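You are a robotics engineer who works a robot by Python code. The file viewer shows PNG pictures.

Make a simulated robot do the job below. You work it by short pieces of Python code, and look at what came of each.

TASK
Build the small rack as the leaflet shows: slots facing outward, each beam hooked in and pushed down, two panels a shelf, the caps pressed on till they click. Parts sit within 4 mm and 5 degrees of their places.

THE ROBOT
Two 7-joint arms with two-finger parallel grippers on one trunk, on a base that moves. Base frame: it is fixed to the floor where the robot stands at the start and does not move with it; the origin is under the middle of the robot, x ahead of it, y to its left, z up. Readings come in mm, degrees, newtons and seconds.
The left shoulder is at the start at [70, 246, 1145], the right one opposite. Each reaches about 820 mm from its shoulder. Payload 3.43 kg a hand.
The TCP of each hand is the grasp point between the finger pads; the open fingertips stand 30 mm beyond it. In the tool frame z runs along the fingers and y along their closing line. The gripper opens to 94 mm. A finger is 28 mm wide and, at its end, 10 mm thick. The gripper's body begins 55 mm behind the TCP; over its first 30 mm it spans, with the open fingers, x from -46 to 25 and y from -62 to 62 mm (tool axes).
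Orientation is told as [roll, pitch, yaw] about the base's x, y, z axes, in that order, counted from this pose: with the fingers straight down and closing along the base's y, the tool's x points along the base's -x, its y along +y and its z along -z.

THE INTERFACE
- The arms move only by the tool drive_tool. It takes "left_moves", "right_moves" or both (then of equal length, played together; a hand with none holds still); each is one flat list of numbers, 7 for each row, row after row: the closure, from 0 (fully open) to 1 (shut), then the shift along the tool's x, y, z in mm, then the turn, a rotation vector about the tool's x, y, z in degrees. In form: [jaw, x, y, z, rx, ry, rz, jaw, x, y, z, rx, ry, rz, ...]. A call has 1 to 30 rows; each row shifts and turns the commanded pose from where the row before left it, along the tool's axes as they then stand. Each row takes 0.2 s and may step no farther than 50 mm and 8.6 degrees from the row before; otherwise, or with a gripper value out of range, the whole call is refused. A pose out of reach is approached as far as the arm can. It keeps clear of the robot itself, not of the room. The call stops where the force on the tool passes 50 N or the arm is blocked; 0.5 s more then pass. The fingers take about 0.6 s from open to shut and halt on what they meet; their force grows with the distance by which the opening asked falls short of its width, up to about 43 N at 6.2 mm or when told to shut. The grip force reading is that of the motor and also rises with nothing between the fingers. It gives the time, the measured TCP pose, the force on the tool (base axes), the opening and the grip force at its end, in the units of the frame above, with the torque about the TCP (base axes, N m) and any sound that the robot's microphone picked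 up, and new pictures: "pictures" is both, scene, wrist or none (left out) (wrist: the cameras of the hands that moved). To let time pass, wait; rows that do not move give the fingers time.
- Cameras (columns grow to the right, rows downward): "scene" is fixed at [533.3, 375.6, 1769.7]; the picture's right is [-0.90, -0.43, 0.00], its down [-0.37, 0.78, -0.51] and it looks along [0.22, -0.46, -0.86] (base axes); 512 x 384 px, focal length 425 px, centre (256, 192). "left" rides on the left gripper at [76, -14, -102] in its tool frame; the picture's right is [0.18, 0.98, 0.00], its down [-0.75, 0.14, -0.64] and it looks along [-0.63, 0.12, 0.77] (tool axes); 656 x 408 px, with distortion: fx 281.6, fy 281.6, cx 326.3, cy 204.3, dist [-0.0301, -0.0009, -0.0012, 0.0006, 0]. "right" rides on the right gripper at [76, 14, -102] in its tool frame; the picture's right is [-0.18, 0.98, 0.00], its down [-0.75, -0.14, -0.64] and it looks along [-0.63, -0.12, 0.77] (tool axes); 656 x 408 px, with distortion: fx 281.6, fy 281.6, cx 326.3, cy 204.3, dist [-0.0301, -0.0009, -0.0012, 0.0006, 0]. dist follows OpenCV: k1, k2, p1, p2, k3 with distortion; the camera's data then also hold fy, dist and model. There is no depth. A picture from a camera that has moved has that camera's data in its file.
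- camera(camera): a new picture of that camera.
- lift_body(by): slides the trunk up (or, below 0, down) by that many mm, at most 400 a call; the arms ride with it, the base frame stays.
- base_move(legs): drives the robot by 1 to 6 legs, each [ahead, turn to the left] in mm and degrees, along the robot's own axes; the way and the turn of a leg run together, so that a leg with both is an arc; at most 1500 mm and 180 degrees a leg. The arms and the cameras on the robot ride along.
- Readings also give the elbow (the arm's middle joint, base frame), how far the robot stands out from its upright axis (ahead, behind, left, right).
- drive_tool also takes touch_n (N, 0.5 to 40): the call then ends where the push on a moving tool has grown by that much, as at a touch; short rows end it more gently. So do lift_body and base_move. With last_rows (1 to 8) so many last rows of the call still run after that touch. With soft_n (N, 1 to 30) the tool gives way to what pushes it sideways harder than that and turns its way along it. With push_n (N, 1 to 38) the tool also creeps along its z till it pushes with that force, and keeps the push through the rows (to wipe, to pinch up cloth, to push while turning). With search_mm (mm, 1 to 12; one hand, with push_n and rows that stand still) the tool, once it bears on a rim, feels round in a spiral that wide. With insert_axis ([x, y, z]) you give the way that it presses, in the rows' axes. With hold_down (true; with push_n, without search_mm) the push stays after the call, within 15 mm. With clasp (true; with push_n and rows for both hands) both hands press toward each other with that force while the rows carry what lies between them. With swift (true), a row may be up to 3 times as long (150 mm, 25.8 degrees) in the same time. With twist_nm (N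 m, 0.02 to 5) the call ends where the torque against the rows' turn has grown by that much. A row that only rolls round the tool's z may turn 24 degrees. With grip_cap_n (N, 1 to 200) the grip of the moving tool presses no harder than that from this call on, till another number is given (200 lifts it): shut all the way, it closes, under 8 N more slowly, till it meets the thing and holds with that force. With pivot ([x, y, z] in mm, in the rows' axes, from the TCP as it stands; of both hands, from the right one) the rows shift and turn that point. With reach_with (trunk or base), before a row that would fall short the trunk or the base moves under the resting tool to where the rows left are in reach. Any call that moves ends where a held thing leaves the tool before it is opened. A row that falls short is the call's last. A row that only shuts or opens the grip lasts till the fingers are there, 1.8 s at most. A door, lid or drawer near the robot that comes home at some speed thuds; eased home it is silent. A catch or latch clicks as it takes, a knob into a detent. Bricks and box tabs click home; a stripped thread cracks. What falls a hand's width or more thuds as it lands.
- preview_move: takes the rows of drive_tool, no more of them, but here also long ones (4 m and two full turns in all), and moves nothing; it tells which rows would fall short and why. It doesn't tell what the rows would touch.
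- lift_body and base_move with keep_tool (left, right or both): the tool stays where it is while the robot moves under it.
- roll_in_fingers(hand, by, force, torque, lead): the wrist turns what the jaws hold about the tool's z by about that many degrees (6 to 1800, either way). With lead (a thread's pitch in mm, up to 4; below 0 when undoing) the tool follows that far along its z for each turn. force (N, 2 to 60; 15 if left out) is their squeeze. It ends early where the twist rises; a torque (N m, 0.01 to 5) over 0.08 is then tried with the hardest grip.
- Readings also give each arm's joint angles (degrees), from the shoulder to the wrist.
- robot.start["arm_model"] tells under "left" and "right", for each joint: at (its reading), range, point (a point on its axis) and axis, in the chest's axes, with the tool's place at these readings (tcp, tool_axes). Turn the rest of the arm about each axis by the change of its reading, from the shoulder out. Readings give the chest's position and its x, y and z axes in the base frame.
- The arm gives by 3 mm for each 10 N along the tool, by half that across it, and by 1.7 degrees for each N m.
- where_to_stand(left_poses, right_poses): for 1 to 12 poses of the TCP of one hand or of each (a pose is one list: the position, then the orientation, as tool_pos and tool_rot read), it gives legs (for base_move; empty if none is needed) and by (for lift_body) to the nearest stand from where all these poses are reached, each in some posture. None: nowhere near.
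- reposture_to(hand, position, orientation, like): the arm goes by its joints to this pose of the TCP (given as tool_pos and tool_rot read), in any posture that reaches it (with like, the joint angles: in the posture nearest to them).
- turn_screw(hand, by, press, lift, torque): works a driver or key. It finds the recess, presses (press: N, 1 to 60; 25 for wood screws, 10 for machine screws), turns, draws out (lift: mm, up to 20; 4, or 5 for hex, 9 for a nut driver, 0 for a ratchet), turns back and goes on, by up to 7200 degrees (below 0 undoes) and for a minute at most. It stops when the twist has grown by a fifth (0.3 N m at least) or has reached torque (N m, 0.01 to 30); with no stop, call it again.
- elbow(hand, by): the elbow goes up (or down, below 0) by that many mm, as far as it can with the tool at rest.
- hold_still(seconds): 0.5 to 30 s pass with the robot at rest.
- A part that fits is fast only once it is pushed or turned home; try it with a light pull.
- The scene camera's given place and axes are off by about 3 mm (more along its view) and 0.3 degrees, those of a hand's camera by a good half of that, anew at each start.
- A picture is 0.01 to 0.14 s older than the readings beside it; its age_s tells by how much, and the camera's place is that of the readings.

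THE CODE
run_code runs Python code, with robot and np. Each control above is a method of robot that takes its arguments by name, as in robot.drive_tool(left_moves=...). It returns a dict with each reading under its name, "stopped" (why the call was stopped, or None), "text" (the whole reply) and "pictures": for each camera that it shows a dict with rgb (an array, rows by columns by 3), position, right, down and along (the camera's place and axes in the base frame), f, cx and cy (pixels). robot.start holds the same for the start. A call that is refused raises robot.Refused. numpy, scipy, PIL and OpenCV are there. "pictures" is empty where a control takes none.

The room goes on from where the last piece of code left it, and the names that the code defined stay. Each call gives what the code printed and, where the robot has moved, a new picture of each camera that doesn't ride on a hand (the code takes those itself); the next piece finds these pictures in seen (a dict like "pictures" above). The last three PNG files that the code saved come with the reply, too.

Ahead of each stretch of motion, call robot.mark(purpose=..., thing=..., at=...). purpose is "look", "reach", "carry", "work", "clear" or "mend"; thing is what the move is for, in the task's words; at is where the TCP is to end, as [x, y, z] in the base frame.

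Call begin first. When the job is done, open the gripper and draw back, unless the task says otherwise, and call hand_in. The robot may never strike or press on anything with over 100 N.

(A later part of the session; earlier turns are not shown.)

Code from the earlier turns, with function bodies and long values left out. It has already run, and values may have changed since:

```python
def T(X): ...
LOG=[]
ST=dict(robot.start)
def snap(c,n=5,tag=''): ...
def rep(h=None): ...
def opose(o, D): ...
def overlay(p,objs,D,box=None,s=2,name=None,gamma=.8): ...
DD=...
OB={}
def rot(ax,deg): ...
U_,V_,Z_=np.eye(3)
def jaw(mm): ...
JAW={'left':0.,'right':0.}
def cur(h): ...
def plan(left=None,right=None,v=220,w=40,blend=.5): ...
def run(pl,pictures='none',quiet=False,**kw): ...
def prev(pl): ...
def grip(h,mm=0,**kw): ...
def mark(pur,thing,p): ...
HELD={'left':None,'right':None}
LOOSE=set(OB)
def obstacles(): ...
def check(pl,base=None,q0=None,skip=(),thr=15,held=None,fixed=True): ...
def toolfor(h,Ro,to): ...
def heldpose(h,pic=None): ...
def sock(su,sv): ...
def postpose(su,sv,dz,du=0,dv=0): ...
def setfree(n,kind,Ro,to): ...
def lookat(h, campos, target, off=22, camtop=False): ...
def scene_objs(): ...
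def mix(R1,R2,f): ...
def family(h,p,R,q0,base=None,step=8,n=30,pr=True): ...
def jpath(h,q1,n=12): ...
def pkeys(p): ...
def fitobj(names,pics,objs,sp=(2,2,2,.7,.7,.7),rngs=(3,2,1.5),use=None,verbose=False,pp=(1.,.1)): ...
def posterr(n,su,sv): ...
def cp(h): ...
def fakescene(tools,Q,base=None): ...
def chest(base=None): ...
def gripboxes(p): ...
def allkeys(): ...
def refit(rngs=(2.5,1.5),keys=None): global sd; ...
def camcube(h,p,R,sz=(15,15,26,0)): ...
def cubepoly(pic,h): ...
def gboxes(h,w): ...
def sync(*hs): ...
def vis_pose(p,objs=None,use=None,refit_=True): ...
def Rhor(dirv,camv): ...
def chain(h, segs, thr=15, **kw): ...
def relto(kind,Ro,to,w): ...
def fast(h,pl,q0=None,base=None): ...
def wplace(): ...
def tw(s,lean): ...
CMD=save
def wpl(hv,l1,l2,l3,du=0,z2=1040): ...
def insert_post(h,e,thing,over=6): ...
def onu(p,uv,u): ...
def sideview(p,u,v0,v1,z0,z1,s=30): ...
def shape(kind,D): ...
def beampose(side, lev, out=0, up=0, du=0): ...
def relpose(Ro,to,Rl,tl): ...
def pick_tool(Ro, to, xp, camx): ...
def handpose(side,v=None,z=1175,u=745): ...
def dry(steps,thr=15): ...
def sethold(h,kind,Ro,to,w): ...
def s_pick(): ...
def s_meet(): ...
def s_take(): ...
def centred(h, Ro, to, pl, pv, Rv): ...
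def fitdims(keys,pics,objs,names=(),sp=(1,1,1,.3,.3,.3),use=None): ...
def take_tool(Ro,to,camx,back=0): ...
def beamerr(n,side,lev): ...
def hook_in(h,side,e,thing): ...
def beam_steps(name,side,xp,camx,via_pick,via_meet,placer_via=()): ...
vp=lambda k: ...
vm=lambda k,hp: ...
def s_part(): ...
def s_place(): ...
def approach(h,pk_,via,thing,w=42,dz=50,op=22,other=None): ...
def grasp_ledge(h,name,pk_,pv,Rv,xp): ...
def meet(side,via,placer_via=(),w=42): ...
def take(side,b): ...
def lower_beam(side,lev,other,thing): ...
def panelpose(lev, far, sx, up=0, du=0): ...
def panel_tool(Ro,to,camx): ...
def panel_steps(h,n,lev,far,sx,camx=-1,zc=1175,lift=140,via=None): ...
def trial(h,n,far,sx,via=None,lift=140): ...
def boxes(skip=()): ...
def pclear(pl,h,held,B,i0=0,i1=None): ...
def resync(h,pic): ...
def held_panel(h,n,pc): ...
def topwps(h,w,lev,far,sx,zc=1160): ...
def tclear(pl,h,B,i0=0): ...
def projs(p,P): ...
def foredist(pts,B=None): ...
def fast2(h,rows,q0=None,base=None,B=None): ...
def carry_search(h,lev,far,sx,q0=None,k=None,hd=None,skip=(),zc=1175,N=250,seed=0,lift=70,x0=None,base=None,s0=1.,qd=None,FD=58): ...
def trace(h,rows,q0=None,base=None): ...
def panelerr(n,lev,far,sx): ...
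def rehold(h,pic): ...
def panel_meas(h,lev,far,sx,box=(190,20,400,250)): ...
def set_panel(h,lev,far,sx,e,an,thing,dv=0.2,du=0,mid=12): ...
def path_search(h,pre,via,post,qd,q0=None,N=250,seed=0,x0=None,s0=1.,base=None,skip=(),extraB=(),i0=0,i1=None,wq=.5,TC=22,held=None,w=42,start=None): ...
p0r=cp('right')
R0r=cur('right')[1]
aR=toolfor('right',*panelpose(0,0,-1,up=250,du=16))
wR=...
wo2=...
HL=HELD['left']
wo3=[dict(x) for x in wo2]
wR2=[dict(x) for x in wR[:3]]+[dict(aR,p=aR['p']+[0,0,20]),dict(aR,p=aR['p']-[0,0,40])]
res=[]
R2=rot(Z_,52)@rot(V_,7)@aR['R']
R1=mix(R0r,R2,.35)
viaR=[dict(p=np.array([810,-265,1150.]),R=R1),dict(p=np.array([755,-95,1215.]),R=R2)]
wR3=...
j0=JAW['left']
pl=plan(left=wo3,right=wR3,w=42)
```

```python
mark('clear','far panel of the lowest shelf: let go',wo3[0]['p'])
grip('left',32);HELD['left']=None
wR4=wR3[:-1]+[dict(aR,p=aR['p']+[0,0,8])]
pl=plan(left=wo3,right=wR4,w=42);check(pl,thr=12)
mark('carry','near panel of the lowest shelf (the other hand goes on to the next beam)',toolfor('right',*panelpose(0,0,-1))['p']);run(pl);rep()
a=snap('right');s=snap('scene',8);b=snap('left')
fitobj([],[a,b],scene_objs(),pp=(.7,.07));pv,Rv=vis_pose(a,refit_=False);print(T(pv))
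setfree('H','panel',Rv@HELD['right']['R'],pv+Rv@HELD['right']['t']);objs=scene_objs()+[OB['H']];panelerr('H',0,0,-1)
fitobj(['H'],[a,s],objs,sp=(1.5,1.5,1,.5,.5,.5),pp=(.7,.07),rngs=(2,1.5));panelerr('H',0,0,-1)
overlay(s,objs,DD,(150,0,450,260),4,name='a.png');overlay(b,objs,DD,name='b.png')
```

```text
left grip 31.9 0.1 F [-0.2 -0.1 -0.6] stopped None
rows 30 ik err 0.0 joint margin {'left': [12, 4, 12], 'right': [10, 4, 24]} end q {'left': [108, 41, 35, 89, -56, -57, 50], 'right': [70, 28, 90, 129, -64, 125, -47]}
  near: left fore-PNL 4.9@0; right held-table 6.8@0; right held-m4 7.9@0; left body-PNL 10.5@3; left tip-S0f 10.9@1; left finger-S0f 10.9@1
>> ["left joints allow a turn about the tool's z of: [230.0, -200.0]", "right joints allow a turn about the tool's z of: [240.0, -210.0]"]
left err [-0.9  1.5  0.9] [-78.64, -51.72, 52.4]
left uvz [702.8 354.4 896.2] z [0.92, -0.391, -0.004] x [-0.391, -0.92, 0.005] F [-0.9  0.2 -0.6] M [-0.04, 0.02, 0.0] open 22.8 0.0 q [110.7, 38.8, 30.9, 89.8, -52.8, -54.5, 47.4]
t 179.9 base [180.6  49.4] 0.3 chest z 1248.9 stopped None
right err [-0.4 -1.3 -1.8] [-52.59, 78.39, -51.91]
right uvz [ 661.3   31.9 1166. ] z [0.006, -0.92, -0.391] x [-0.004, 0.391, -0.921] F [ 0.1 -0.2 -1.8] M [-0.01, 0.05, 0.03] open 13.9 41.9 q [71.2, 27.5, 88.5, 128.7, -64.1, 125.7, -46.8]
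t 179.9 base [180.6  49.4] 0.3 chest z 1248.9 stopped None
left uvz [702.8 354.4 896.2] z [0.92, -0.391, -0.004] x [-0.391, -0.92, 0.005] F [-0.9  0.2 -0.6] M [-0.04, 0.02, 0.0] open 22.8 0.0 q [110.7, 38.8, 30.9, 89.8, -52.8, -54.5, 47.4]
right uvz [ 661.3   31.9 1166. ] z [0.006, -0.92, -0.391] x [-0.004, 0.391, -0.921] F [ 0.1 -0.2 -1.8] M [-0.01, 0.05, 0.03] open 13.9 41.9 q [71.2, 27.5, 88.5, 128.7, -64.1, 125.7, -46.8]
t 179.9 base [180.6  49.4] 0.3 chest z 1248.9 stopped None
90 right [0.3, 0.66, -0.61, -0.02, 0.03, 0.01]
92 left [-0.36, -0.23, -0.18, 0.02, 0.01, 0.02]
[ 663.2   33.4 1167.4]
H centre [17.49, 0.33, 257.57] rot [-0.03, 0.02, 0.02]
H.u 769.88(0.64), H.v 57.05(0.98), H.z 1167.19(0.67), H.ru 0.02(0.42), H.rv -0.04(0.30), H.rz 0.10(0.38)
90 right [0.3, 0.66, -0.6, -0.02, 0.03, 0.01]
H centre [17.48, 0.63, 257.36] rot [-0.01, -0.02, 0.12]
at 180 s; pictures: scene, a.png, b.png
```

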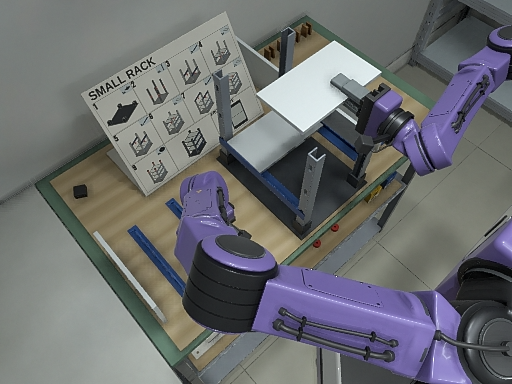

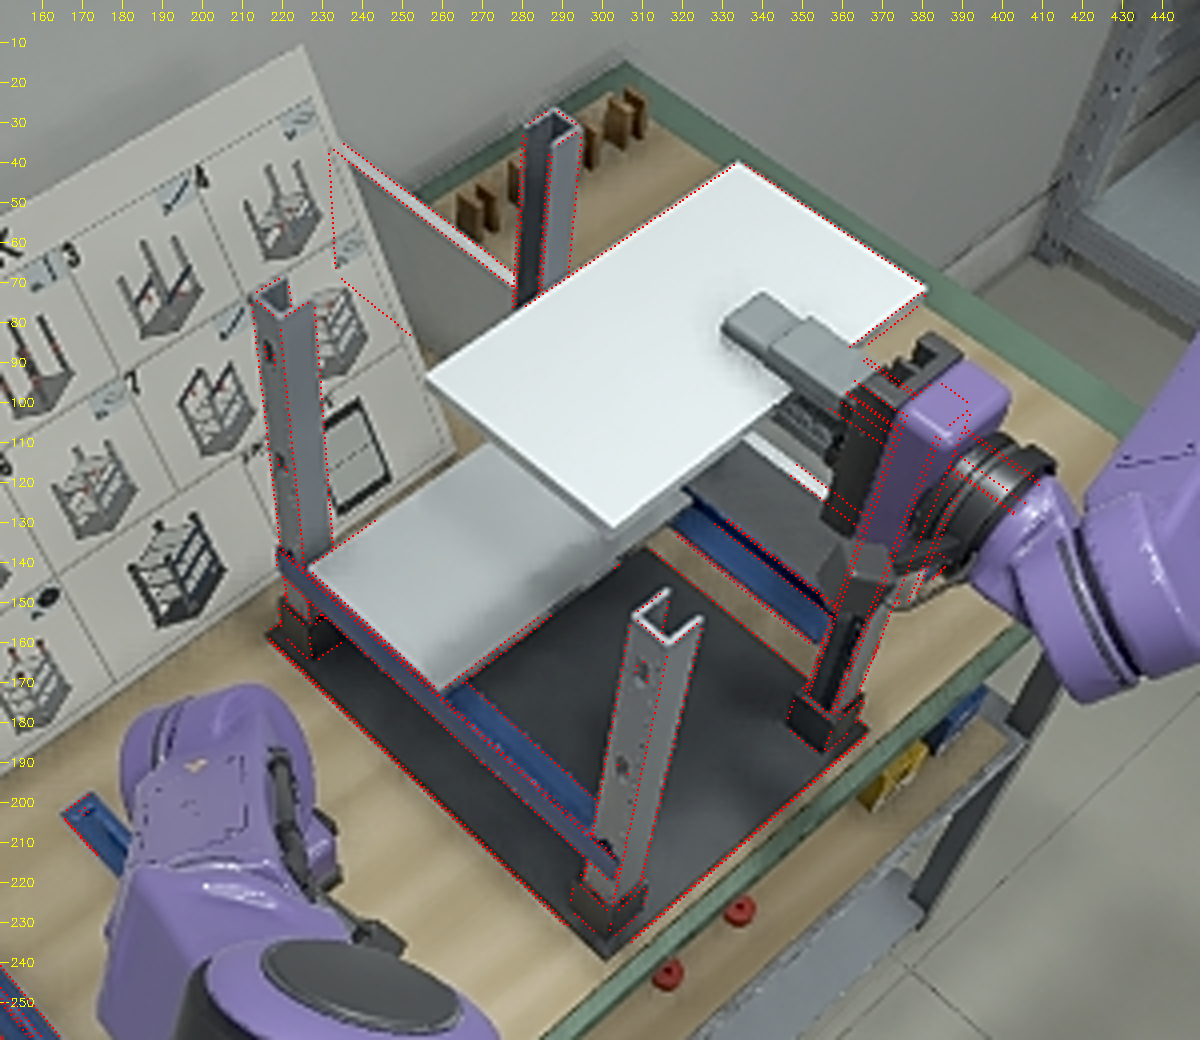

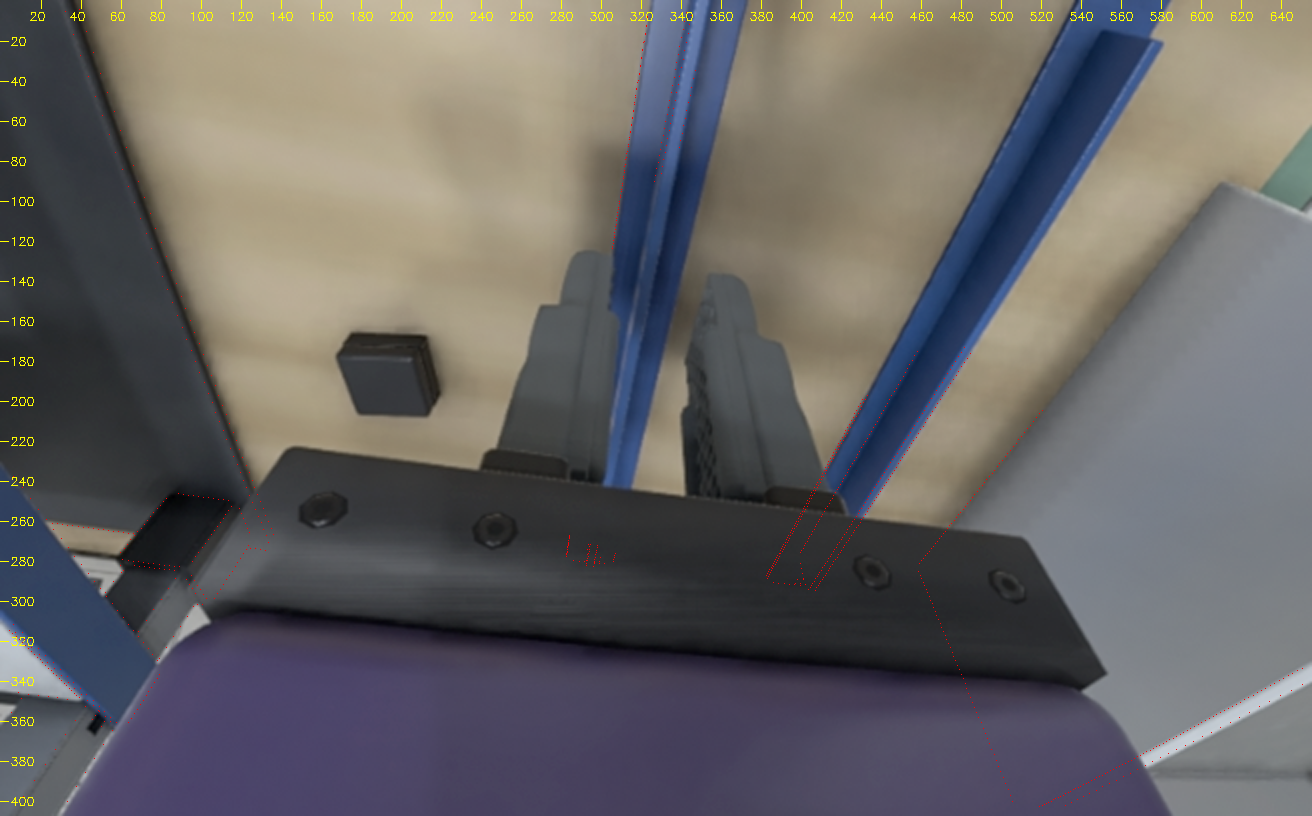

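```python
import types,dis
def gnames(c):
    o={i.argval for i in dis.get_instructions(c) if i.opname=='LOAD_GLOBAL'}
    for k_ in c.co_consts:
        if hasattr(k_,'co_code'): o|=gnames(k_)
    return o
USED={}
for n_,f_ in list(globals().items()):
    if isinstance(f_,types.FunctionType) and f_.__globals__ is globals():
        for g_ in gnames(f_.__code__):
            if g_ in globals() and not callable(globals()[g_]) and not isinstance(globals()[g_],types.ModuleType): USED.setdefault(g_,[]).append(n_)
print({k_:v_[:4] for k_,v_ in USED.items()})
R0=np.diag([-1.,1,-1]);rep()
```

```text
{'robot': ['avg', 'run', 'prev', 'grip'], 'EV': ['setTH', 'W', 'pclear', 'tclear'], 'EU': ['setTH', 'W', 'beamerr', 'pclear'], 'EZ': ['setTH', 'W'], 'RT': ['W', 'T', 'ortho', 'opose'], 'R0': ['rpy2R', 'R2rpy'], 'AM': ['fk', 'ik', 'check', 'family'], 'LOG': ['upd'], 'ST': ['upd', 'pose', 'snap', 'rep'], 'PICS': ['snap'], 'TH': ['rep', 'chest', 'fakescene'], 'DD': ['cam', 'add', 'dprior', 'refit'], 'OB': ['add', 'refit', 'obstacles', 'sock'], 'dims': ['dprior', 'refit'], 'views': ['dprior', 'refit', 'allkeys'], 'U_': ['down', 'tw', 'handpose', 'panelpose'], 'Z_': ['down', 'Rside', 'postpose', 'lookat'], 'V_': ['down', 'obstacles', 'postpose', 'beampose'], 'CMD': ['cur', 'run', 'sync', 'chain'], 'JAW': ['plan', 'run', 'grip', 'check'], 'ck': ['refit'], 'sd': ['refit'], 'LOOSE': ['obstacles', 'scene_objs', 'dry', 's_meet'], 'EXTRA': ['obstacles'], 'HELD': ['check', 'hold', 'toolfor', 'heldpose'], 's7': ['fakescene'], 'hv': ['tw'], 'pk_': ['s_pick', 's_meet'], 'Rh': ['s_meet', 's_take'], 'Ro': ['s_meet'], 'th': ['s_meet', 's_take'], 'to': ['s_meet'], 'p0': ['vp'], 'PD': ['panel_tool', 'held_panel'], 'PS': ['panel_tool'], '_g': ['pclear']}
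left uvz [702.8 354.4 896.2] z [-0.005, -0.002, -1.0] x [-1.0, -0.0, 0.005] F [-0.9  0.2 -0.6] M [-0.04, 0.02, 0.0] open 22.8 0.0 q [110.7, 38.8, 30.9, 89.8, -52.8, -54.5, 47.4]
right uvz [ 661.3   31.9 1166. ] z [1.0, 0.007, -0.0] x [-0.007, 1.0, 0.0] F [ 0.1 -0.2 -1.8] M [-0.01, 0.05, 0.03] open 13.9 41.9 q [71.2, 27.5, 88.5, 128.7, -64.1, 125.7, -46.8]
t 179.9 base [180.6  49.4] 0.3 chest z 1248.9 stopped None
at 180 s; pictures: none, as the robot has not moved
```

```python
a=snap('right');s=snap('scene',8);b=snap('left')
fitobj([],[a,b],scene_objs(),pp=(.7,.07));pv,Rv=vis_pose(a,refit_=False)
setfree('H','panel',Rv@HELD['right']['R'],pv+Rv@HELD['right']['t']);objs=scene_objs()+[OB['H']]
fitobj(['H','S0f','m1'],[a,s,b],objs,sp=(1.2,1.2,1,.4,.4,.4),pp=(.7,.07),rngs=(2,1.5));panelerr('H',0,0,-1);panelerr('S0f',0,1,1)
rehold('right',a);resync('left',b);pk1=pick_tool(*opose(OB['m1'],DD),-42,-1);print(cp('left')-pk1['p'])
wd=[toolfor('right',*panelpose(0,0,-1,up=u_,du=d_)) for u_,d_ in((70,15),(18,6))];wd[1]['v']=110
pl=plan(right=wd,left=[dict(pk1,v=100)],v=180);check(pl,thr=20);r=prev(pl);assert 'every row' in r['text'];run(pl)
e,an,pics=panel_meas('right',0,0,-1)
```

```text
93 right [0.29, 0.65, -0.65, -0.02, 0.02, 0.01]
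95 left [0.2, -0.49, -0.07, 0.03, 0.0, -0.06]
H.u 769.81(0.50), H.v 57.38(0.59), H.z 1167.18(0.34), H.ru -0.12(0.18), H.rv 0.05(0.11), H.rz 0.12(0.28)
S0f.u 879.38(0.55), S0f.v 56.65(0.57), S0f.z 909.72(0.45), S0f.ru -0.09(0.20), S0f.rv 0.05(0.24), S0f.rz -0.01(0.25)
m1.u 745.72(0.87), m1.v 354.32(0.21), m1.a -0.02(0.13)
93 right [0.21, 0.68, -0.4, -0.01, -0.01, 0.02]
95 left [0.19, -0.08, -0.12, -0.02, -0.01, -0.08]
H centre [17.41, 0.93, 257.44] rot [-0.15, 0.07, 0.14]
S0f centre [0.98, 0.49, -0.47] rot [-0.05, -0.35, -0.28]
right held [23.37, -0.48, 106.81]
[-0.4  0.4 51.3]
rows 11 ik err 0.0 joint margin {'left': [54, 4, 0], 'right': [16, 4, 0]} end q {'left': [102, 36, 32, 84, -55, -49, 46], 'right': [53, 21, 69, 101, -81, 117, -17]}
  near: left tip-m1 3.0@10; left tip-table 5.0@10; right held-R0 8.7@10; right held-S0f 8.9@10; right held-PNL 9.0@10; right held-PNR 9.2@10; right held-L0 9.2@10; left finger-m1 9.4@10; right body-PNR 16.4@2
11 rows: every row is in reach
>> ["left joints allow a turn about the tool's z of: [230.0, -200.0]", "right joints allow a turn about the tool's z of: [190.0, -200.0]"]
left err [-0.5  0.1 -0.3] [-0.1, 0.2, -0.08]
left uvz [703.2 353.3 845. ] z [-0.003, -0.002, -1.0] x [-1.0, 0.002, 0.003] F [ 0.7 -0.4  0.1] M [0.0, -0.01, 0.0] open 22.8 0.0 q [101.7, 36.2, 32.3, 84.0, -55.6, -49.1, 45.6]
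t 182.6 base [180.6  49.4] 0.3 chest z 1252.5 stopped None
right err [ 0.6  0.4 -1.8] [0.16, -0.32, 0.24]
right uvz [652.3  33.  926.3] z [1.0, 0.007, 0.007] x [-0.007, 1.0, 0.005] F [-0.3 -0.1 -0.5] M [-0.0, 0.09, -0.01] open 13.9 41.7 q [53.1, 20.4, 68.2, 99.7, -81.3, 117.2, -16.2]
t 182.6 base [180.6  49.4] 0.3 chest z 1252.5 stopped None
96 right [-0.04, 0.14, -0.27, -0.04, 0.08, -0.05]
98 left [0.18, -0.65, 0.35, -0.06, 0.02, 0.0]
H centre [7.49, -0.07, 17.54] rot [0.01, -0.26, 0.1]
H.u 759.15(0.59), H.v 56.66(0.66), H.z 928.08(0.31), H.ru -0.04(0.19), H.rv -0.34(0.10), H.rz 0.04(0.30)
96 right [-0.03, 0.09, -0.37, -0.04, 0.08, -0.05]
98 left [0.19, -0.65, 0.35, -0.06, 0.02, 0.0]
H centre [6.75, 0.21, 17.62] rot [-0.04, -0.6, 0.14]
at 183 s; pictures: scene, a.png, b.png
```

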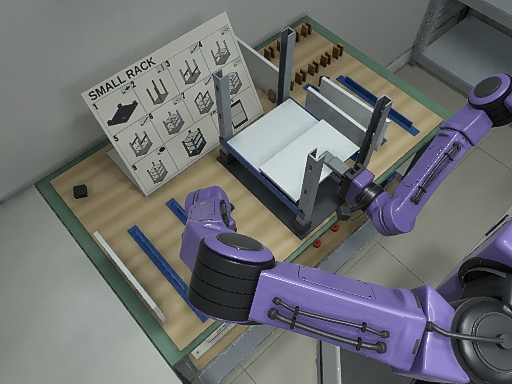

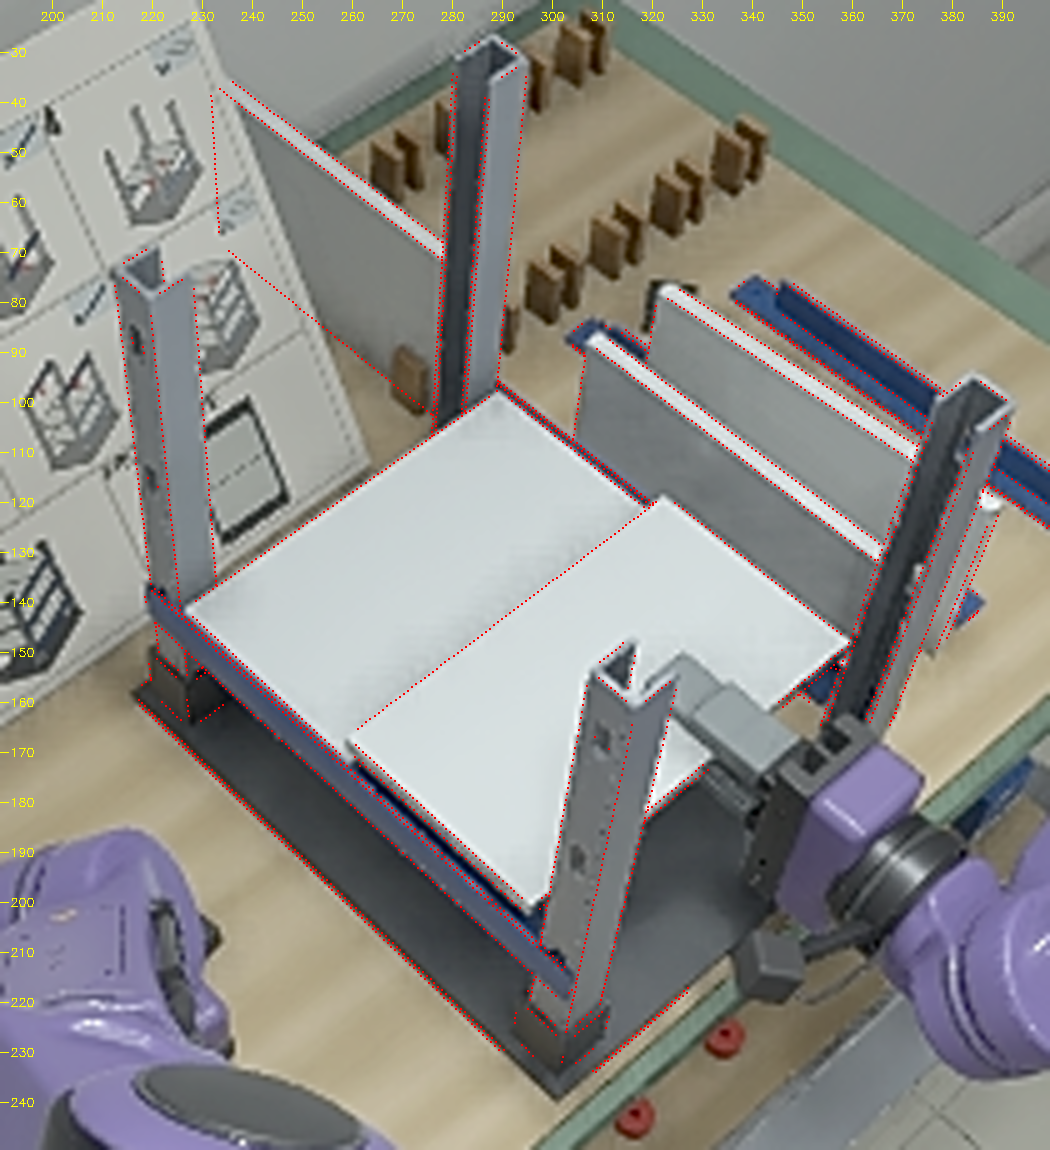

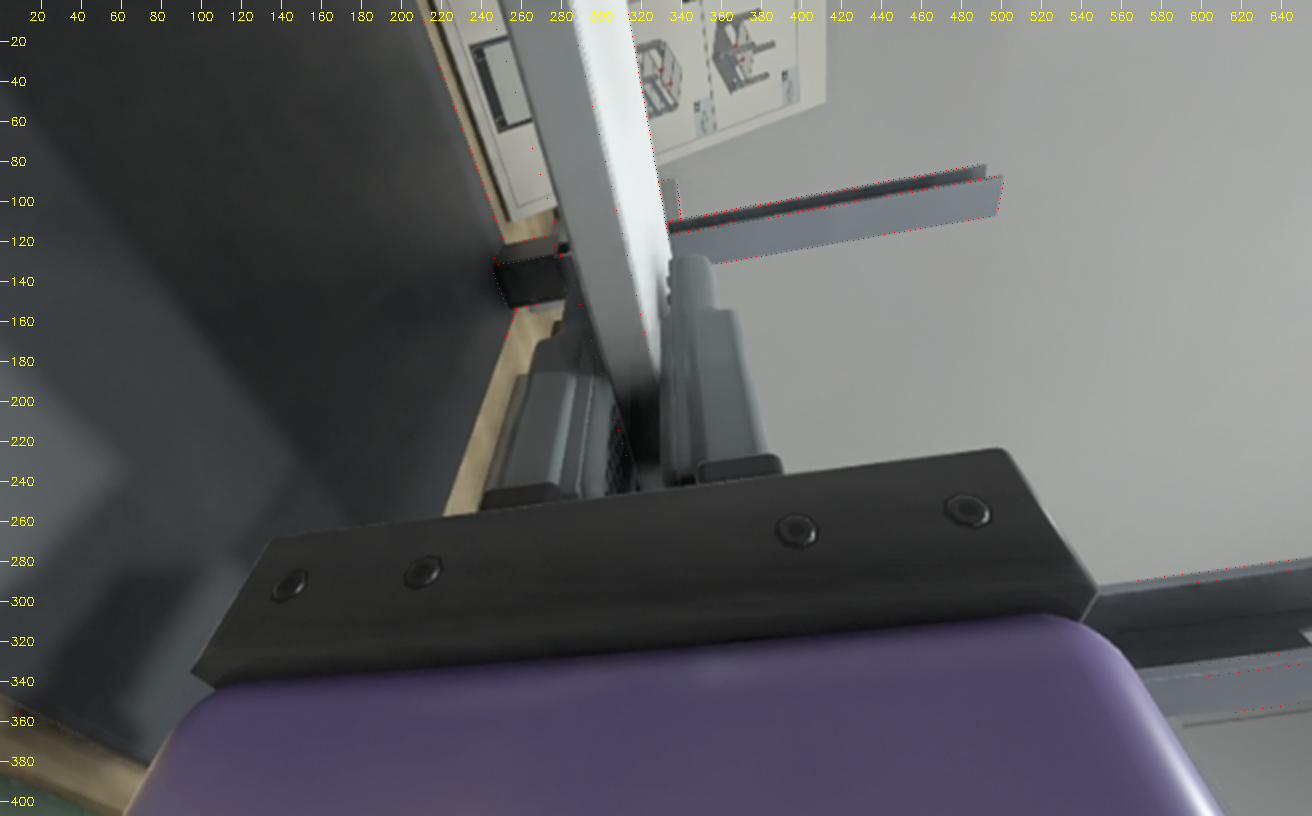

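```python
r=set_panel('right',0,0,-1,e+[.2,0,0],an*[1,.7,1],'near panel of the lowest shelf');e,an,pics=panel_meas('right',0,0,-1)
```

```text
>> ["right joints allow a turn about the tool's z of: [180.0, -190.0]", "stopped in row 6 (right hand): the force on the tool changed by as much as was asked; the commanded pose now lies on the row's line, as far along as the tool got"]
right err [-0.5 -0.3  0.9] [-0.07, -0.46, 0.05]
right uvz [644.2  32.4 908.6] z [1.0, 0.002, 0.003] x [-0.002, 1.0, 0.002] F [1.1 0.6 1.5] M [0.01, 0.04, 0.02] open 13.9 41.6 q [51.4, 19.6, 67.6, 97.6, -82.4, 117.3, -15.0]
t 184.6 base [180.7  49.3] 0.3 chest z 1248.6 stopped stopped in row 6 (right hand): the force on the tool changed by as much as was asked; the commanded pose now lies on the row's line, as far along as the tool got
travel [ -8.1  -0.6 -17.7] wanted [ -7.    0.1 -17.4]
99 right [-0.1, -0.61, -0.28, -0.04, -0.02, -0.03]
101 left [0.38, -0.62, 0.08, -0.05, 0.02, -0.0]
H centre [1.01, -0.6, -0.62] rot [-0.08, -0.11, 0.09]
H.u 753.22(0.77), H.v 55.98(0.81), H.z 909.18(0.49), H.ru -0.05(0.21), H.rv -0.05(0.21), H.rz -0.02(0.32)
99 right [-0.12, -0.59, -0.19, -0.03, -0.02, -0.03]
101 left [0.38, -0.62, 0.08, -0.05, 0.02, 0.0]
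H centre [0.82, -0.4, -0.81] rot [-0.13, -0.16, 0.07]
at 185 s; pictures: scene, a.png, b.png
```

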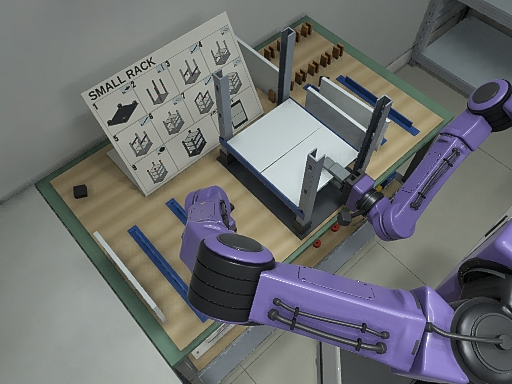

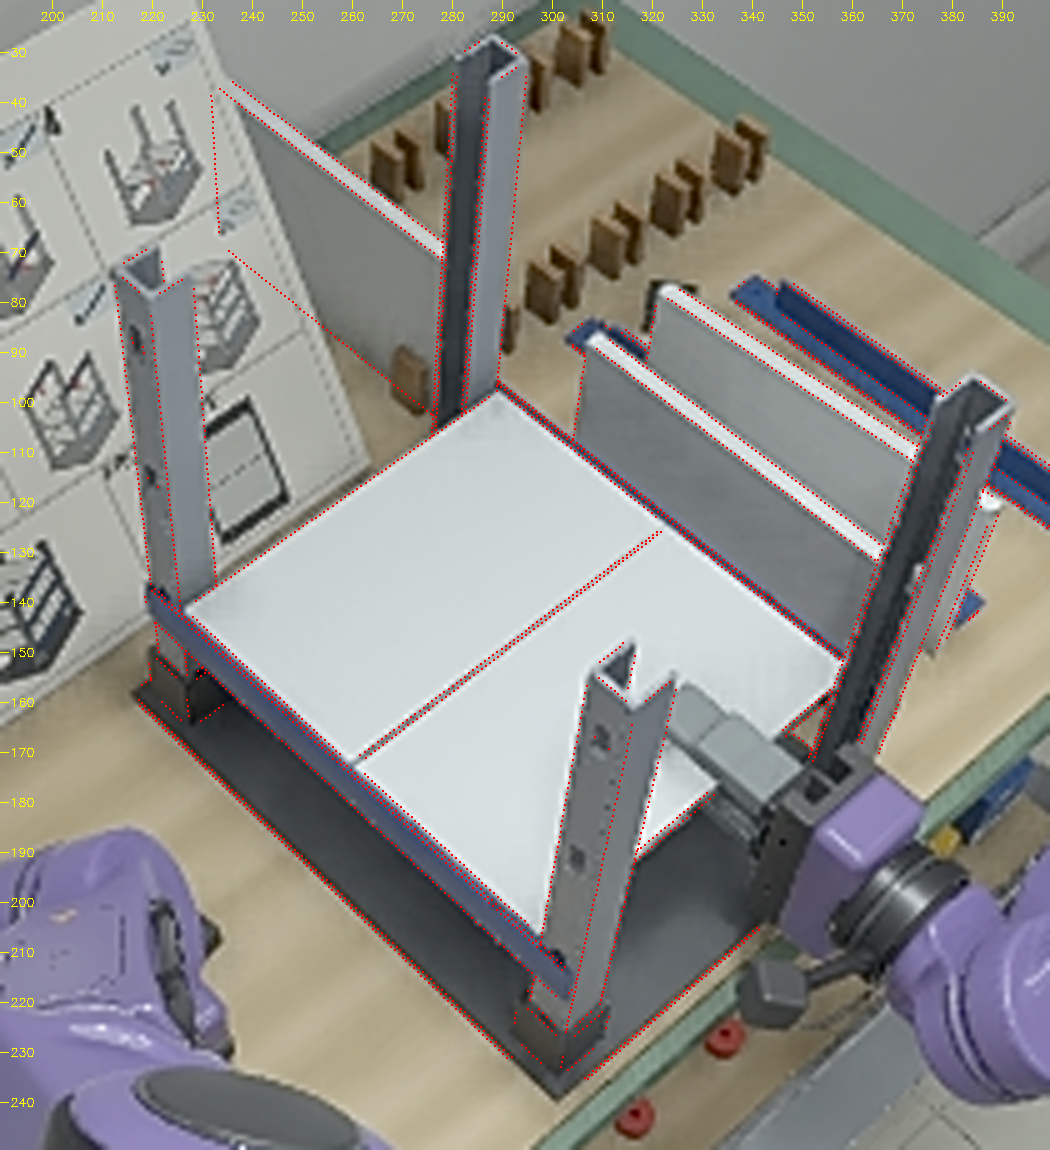

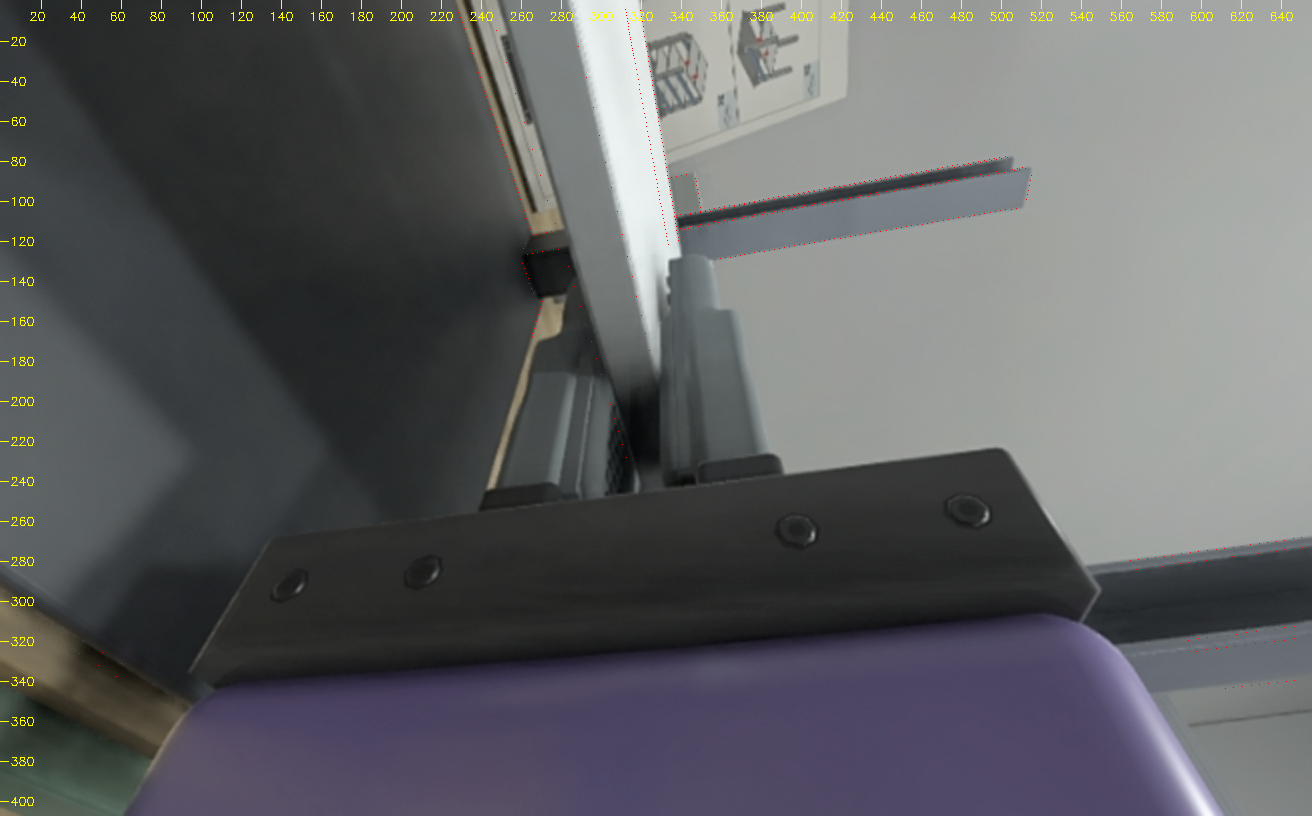

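```python
setfree('S0n','panel',*opose(OB['H'],DD));LOOSE.add('S0n');sync('right')
mark('clear','near panel of the lowest shelf: let go',cp('right')+[-60,0,0]);grip('right',32);HELD['right']=None
def close_ledge(h,name,pc,xp):
    pv,Rv=vis_pose(pc,refit_=False);mark('reach','beam',T(pv))
    grip(h,0);assert 2<ST[h+'_opening']<5
    Ro,to=opose(OB[name],DD);y=Rv[:,1]*np.sign(Rv[:,1]@Ro[:,1]);c=to+Ro@np.array([xp,DD['lY'],15])
    z=Ro[:,2]-y*(Ro[:,2]@y);z/=np.linalg.norm(z);R2=np.stack([np.cross(y,z),y,z],1);to=c-R2@np.array([xp,DD['lY'],15])
    to=centred(h,R2,to,(xp,DD['lY'],15),pv,Rv);CMD[h]=(pv,Rv);sethold(h,'beam',R2,to,3);LOOSE.discard(name)
print(T(vis_pose(pics[2],refit_=False)[0])-pk1['p'])
close_ledge('left','m1',pics[2],-42)
print(type(LOG),len(LOG),type(LOG[-1]))
for L_ in LOG[-42:]:
    try: print(L_['t'],T(np.array(L_['left_tool_pos'])).round(),np.round(L_['left_joint angles']).astype(int),T(np.array(L_['right_tool_pos'])).round(),np.round(L_['right_joint angles']).astype(int))
    except Exception as ex: print(str(L_)[:100]);break
```

```text
right grip 31.6 0.1 F [-0.8  0.4 -0.2] stopped None
[-1.4 -0.4  0.2]
left grip 3.1 43.5 F [-0.   0.3  0. ] stopped None
<class 'list'> 82 <class 'dict'>
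104.4 [739. 406. 997.] [104  55  61  84 -54 -87  51] [612. -67. 978.] [  75   59   63   99   34  -64 -122]
105.2 [738. 406. 999.] [104  55  61  84 -54 -87  51] [613. -68. 973.] [  74   58   63   97   35  -64 -122]
107.3 [739. 406. 999.] [104  55  61  84 -54 -87  51] [ 607. -122. 1005.] [  80   68   61  100   32  -71 -114]
109.2 [704. 410. 843.] [ 89  52  55  81 -68 -64  45] [ 607. -122. 1004.] [  80   68   61  100   32  -71 -114]
109.8 [704. 410. 843.] [ 89  52  55  81 -68 -64  45] [ 607. -122. 1004.] [  80   68   61  100   32  -71 -114]
114.0 [ 703.   56. 1201.] [110  37  79  94 -27 -64  63] [ 745.   -6. 1227.] [129  30  51  82   6 -68  40]
115.4 [ 703.   56. 1201.] [110  37  79  94 -27 -64  63] [ 744.   27. 1198.] [126  28  52  83   3 -62  39]
116.1 [ 702.   59. 1200.] [110  37  79  94 -27 -64  62] [ 744.   28. 1198.] [126  27  52  83   3 -62  39]
118.5 [ 703.   79. 1225.] [112  40  80  93 -24 -69  64] [ 745.   27. 1197.] [126  27  52  83   3 -62  39]
122.1 [ 745.  120. 1230.] [109  39  82  83 -19 -78  59] [755. -57. 932.] [111   3  28  73 -22 -56  51]
123.7 [ 745.  119. 1231.] [109  39  82  83 -19 -78  59] [753. -45. 932.] [110   2  29  72 -24 -57  53]
124.4 [ 745.  119. 1231.] [109  39  82  83 -19 -78  59] [753. -45. 924.] [110   2  29  72 -24 -57  53]
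125.1 [ 743.  120. 1230.] [109  39  82  83 -19 -78  59] [754. -45. 922.] [109   2  29  71 -24 -56  53]
125.7 [ 743.  119. 1230.] [109  40  82  83 -19 -78  59] [754. -45. 922.] [109   1  29  71 -24 -56  52]
126.4 [ 740.  118. 1233.] [109  40  82  83 -19 -78  59] [754. -45. 922.] [108   1  29  70 -24 -57  52]
127.4 [ 744.  121. 1230.] [109  39  82  83 -19 -78  59] [753. -46. 921.] [110   2  28  72 -24 -55  52]
128.5 [ 744.  120. 1230.] [109  39  82  83 -19 -78  59] [753. -50. 922.] [110   2  28  72 -24 -55  52]
134.7 [ 744.  120. 1230.] [109  39  82  83 -19 -78  59] [ 702. -375.  896.] [ 100   60   48   82  -61  -69 -141]
136.2 [ 744.  120. 1230.] [109  39  82  83 -19 -78  59] [ 702. -379.  847.] [  93   55   48   76  -61  -61 -145]
136.8 [ 744.  120. 1230.] [109  39  82  83 -19 -78  59] [ 703. -379.  846.] [  93   55   48   76  -61  -61 -146]
140.6 [ 744.  120. 1230.] [109  39  82  83 -19 -78  59] [ 761. -266. 1171.] [134  38  38  77 -22 -97 -38]
144.3 [ 744.  120. 1230.] [109  39  82  83 -19 -78  59] [ 785.   56. 1204.] [125  14  45  68  19 -67  33]
145.7 [ 742.   85. 1200.] [107  36  80  84 -23 -71  58] [ 785.   55. 1202.] [125  14  45  67  19 -67  33]
146.2 [ 742.   86. 1200.] [107  36  80  84 -23 -71  58] [ 786.   55. 1202.] [125  14  45  67  19 -67  33]
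148.2 [ 742.   86. 1201.] [107  36  80  84 -23 -71  58] [ 787.   33. 1226.] [127  17  44  67  20 -71  35]
152.1 [753. 169. 930.] [ 97  20  56  74 -53 -74  68] [ 761. -132. 1152.] [131  36  33  82  12 -72  23]
153.7 [753. 157. 932.] [ 97  18  57  74 -52 -75  70] [ 759. -130. 1152.] [132  36  33  81  12 -72  24]
155.3 [754. 158. 921.] [ 96  17  56  72 -53 -73  69] [ 756. -129. 1152.] [131  36  33  82  12 -72  24]
156.5 [752. 161. 921.] [ 95  19  58  74 -55 -73  69] [ 759. -133. 1151.] [131  36  33  82  12 -72  23]
157.4 [752. 160. 920.] [ 95  19  57  73 -54 -73  70] [ 759. -131. 1150.] [131  36  33  82  12 -72  23]
160.2 [780. 298. 982.] [102  35  58  75 -49 -82  56] [ 792. -257.  981.] [119  18  13  69  -9 -62  34]
161.5 [778. 295. 916.] [ 93  33  58  69 -55 -75  54] [ 793. -256.  916.] [108  17  14  63 -10 -56  31]
162.6 [778. 295. 917.] [ 93  33  58  69 -55 -75  54] [ 793. -256.  916.] [108  17  14  63 -10 -56  31]
168.1 [ 757.   81. 1203.] [ 53  23 116 116 -52  95 -51] [ 793. -256.  916.] [109  17  14  64 -10 -56  31]
170.8 [765.  78. 926.] [ 38  19  99  83 -77  80  -7] [ 793. -256.  916.] [109  17  14  64 -10 -56  31]
172.8 [771.  81. 909.] [ 37  18  99  79 -78  77  -3] [ 793. -256.  916.] [109  17  14  64 -10 -56  31]
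173.6 [771.  81. 908.] [ 37  18  99  79 -78  77  -3] [ 793. -256.  916.] [109  17  14  64 -10 -56  31]
179.9 [703. 354. 896.] [111  39  31  90 -53 -54  47] [ 661.   32. 1166.] [ 71  28  88 129 -64 126 -47]
182.6 [703. 353. 845.] [102  36  32  84 -56 -49  46] [652.  33. 926.] [ 53  20  68 100 -81 117 -16]
184.6 [703. 353. 845.] [102  36  32  84 -56 -49  46] [644.  32. 909.] [ 51  20  68  98 -82 117 -15]
185.2 [703. 353. 845.] [102  36  32  84 -56 -49  46] [645.  30. 909.] [ 51  20  68  98 -82 117 -15]
185.8 [704. 353. 845.] [102  36  32  84 -56 -49  46] [645.  30. 909.] [ 51  20  68  98 -82 117 -15]
at 186 s; pictures: scene
```

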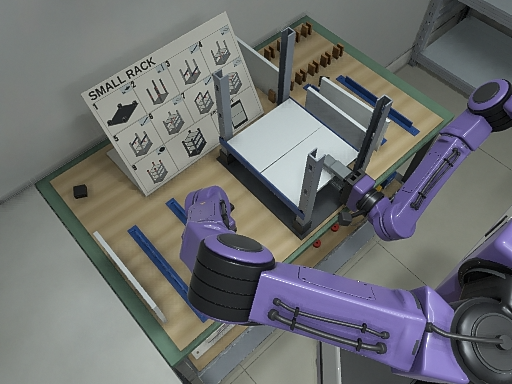

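```python
Rh,th=handpose(-1);hp=toolfor('left',Rh,th);tk=take_tool(Rh,th,-1,back=45);print(hp['p'],tk['p'],T(tk['R'][:,2]),T(tk['R'][:,0]))
pr0=cp('right');Rr=cur('right')[1]
pre=[dict(p=pr0+[-56,0,0],v=150),dict(p=pr0+[-56,0,60])]
via=[dict(p=np.array([660,25,1130.]),R=Rr),dict(p=np.array([735,-20,1225.]),R=rot(Z_,45)@rot(V_,8)@Rr)]
wT,xT=path_search('right',pre,via,[dict(tk,j=jaw(46))],np.array([127,28,51,82,6,-68,40.]),N=400,i0=5,TC=20,s0=.8,wq=.4)
kL=dict(p=cp('left'),R=cur('left')[1])
viaL=lambda k,hp:[dict(p=np.array([700,345,1040.])),dict(p=np.array([703,260,1215.]),R=mix(k['R'],hp['R'],.4))]
pl=plan(left=[dict(p=kL['p']+[0,0,60],v=150)]+viaL(kL,hp)+[hp],right=wT,w=42);check(pl,thr=30);trace('right',pl['right']);r=prev(pl)
```

```text
[ 701.5   55.1 1200.7] [ 745.    -5.4 1229.1] [ 0.   0.7 -0.7] [-1. -0. -0.]
right end q [130  30  50  82   7 -67  39] elbow [ 465. -321. 1403.] clear 23 99 fore 84 margin 14 dq 18 err 0.0 rows 23 L 480 J 70.2
time 20 [[588.0, 32.0, 909.0], [588.0, 32.0, 969.0], [628.0, 88.0, 1158.0], [720.0, 58.0, 1243.0], [745.0, -5.0, 1229.0]]
rows 23 ik err 0.0 joint margin {'left': [29, 1, 13], 'right': [14, 4, 10]} end q {'left': [125, 32, 59, 93, -8, -56, 47], 'right': [130, 30, 50, 82, 7, -67, 39]}
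  near: right tip-S0n 1.0@2; left held-table 4.4@0; left tip-table 9.6@0; right finger-S0n 10.7@0; left finger-right_tip 20.3@22; right tip-left_finger 20.3@22; left held-right_tip 23.4@22; right tip-left_held 23.4@22; right flange-PNR 25.2@11; left tip-right_tip 27.7@22; right tip-left_tip 27.7@22
0 [638.  32. 909.] [ 51  20  68  98 -84 119 -16] [ 463. -266. 1062.] 142
2 [601.  32. 919.] [ 48  21  67 104 -91 126 -24] [ 453. -272. 1053.] 170
4 [593.  39. 984.] [ 51  24  71 116 -93 127 -33] [ 460. -286. 1067.] 172
6 [ 608.   60. 1064.] [ 59  25  74 123 -87 121 -31] [ 484. -289. 1101.] 150
8 [ 627.   81. 1140.] [ 69  26  78 127 -76 111 -25] [ 505. -293. 1144.] 127
10 [ 656.   79. 1184.] [ 81  35  78 130 -57  86 -12] [ 502. -337. 1202.] 108
12 [ 690.   67. 1215.] [ 92  45  78 127 -40  51   0] [ 476. -381. 1249.] 84
14 [ 718.   55. 1238.] [102  50  76 119 -25  18   8] [ 458. -398. 1284.] 123
16 [ 728.   37. 1238.] [120  48  62 112  -9  -6  14] [ 445. -391. 1343.] 175
18 [ 735.   19. 1234.] [130  41  53 101  -1 -32  26] [ 444. -367. 1384.] 222
20 [ 742.    2. 1231.] [131  34  50  89   4 -57  35] [ 457. -336. 1400.] 264
22 [ 745.   -5. 1229.] [130  30  50  82   7 -67  39] [ 465. -321. 1403.] 279
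23 rows: every row is in reach
at 186 s; pictures: scene
```

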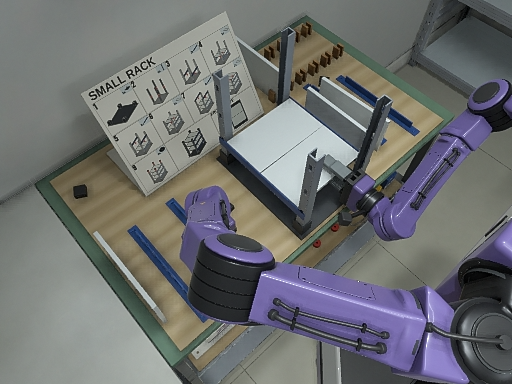

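```python
wT2=[dict(p=pr0+[-58,0,0],v=150),dict(p=pr0+[-74,2,14]),dict(p=pr0+[-66,10,85])]+wT[2:]
wLm=[dict(p=kL['p']+[0,0,60],v=150)]+viaL(kL,hp)+[hp]
pl=plan(left=wLm,right=wT2,w=42);check(pl,thr=30);r=prev(pl)
def meet_meas(side):
    P_,Q_=('left','right') if side<0 else('right','left')
    a=snap(P_);b=snap(Q_);s=snap('scene')
    fitobj([],[a,b],scene_objs(),pp=(.7,.07))
    pv,Rv=vis_pose(a,refit_=False);setfree('H','beam',Rv@HELD[P_]['R'],pv+Rv@HELD[P_]['t']);objs=scene_objs()+[OB['H']];t0_=np.array([DD['H.u'],DD['H.v'],DD['H.z']])
    fitobj(['H'],[a,b,s],objs,sp=(.7,1,1,.3,.3,.3),pp=(.7,.07),rngs=(2.5,1.5));print('shift',np.array([DD['H.u'],DD['H.v'],DD['H.z']])-t0_)
    overlay(b,objs,DD,name='a.png');return b
```

```text
rows 23 ik err 0.0 joint margin {'left': [29, 1, 13], 'right': [14, 4, 10]} end q {'left': [125, 32, 59, 93, -8, -56, 47], 'right': [130, 30, 50, 82, 7, -67, 39]}
  near: left held-table 4.4@0; right tip-S0n 6.2@2; left tip-table 9.6@0; right finger-S0n 10.7@0; left finger-right_tip 20.3@22; right tip-left_finger 20.3@22; left held-right_tip 23.4@22; right tip-left_held 23.4@22; right flange-PNR 24.8@11; left tip-right_tip 27.7@22; right tip-left_tip 27.7@22
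23 rows: every row is in reach
at 186 s; pictures: scene
```

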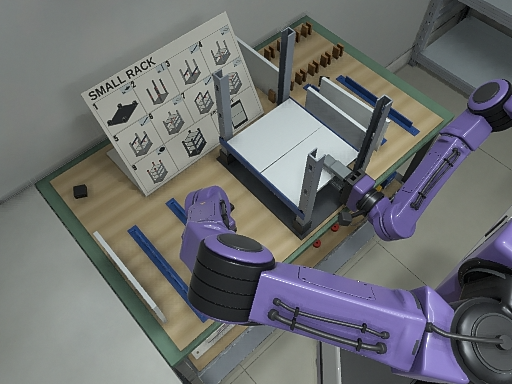

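```python
wT2=[dict(p=pr0+[-70,0,0],v=150),dict(p=pr0+[-84,2,16]),dict(p=pr0+[-70,10,90])]+wT[2:]
pl=plan(left=wLm,right=wT2,w=42);check(pl,thr=20);r=prev(pl);assert 'every row' in r['text']
mark('carry','middle right beam: to the other hand',hp['p']);run(pl)
b=meet_meas(-1)
```

```text
rows 23 ik err 0.0 joint margin {'left': [29, 1, 13], 'right': [14, 4, 11]} end q {'left': [125, 32, 59, 93, -8, -56, 47], 'right': [130, 30, 50, 82, 7, -67, 39]}
  near: left held-table 4.4@0; left tip-table 9.6@0; right tip-S0n 10.5@2; right finger-S0n 10.7@0
23 rows: every row is in reach
>> ["left joints allow a turn about the tool's z of: [270.0, -160.0]", "right joints allow a turn about the tool's z of: [160.0, -260.0]"]
left err [ 0.7  0.4 -0.1] [0.0, 0.09, 0.01]
left uvz [ 702.3   55.5 1200.6] z [-0.004, -0.707, -0.707] x [-1.0, 0.002, 0.003] F [ 0.2  0.4 -1.2] M [0.06, 0.02, 0.02] open 3.1 43.5 q [125.2, 31.6, 58.6, 93.7, -8.5, -55.5, 47.2]
t 191.0 base [180.6  49.4] 0.3 chest z 1248.4 stopped None
right err [ 2.  -1.   0.1] [0.2, 0.25, -0.05]
right uvz [ 746.9   -6.4 1229.2] z [-0.002, 0.71, -0.705] x [-1.0, -0.0, 0.003] F [ 0.6 -0.3  0.5] M [0.01, -0.01, 0.0] open 45.4 0.1 q [129.2, 30.6, 51.0, 82.0, 6.1, -67.9, 39.9]
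t 191.0 base [180.6  49.4] 0.3 chest z 1248.4 stopped None
102 left [0.97, -0.07, -1.06, 0.01, -0.06, -0.01]
103 right [0.39, -0.82, 0.89, -0.06, -0.08, -0.03]
H.u 745.51(0.55), H.v 31.33(0.34), H.z 1174.89(0.41), H.ru -0.04(0.23), H.rv 0.21(0.19), H.rz -0.04(0.17)
102 left [0.82, -0.32, -0.72, 0.04, -0.08, -0.01]
103 right [0.36, -0.8, 1.0, -0.06, -0.08, -0.02]
shift [-0.  -0.2 -0.3]
at 191 s; pictures: scene, a.png
```

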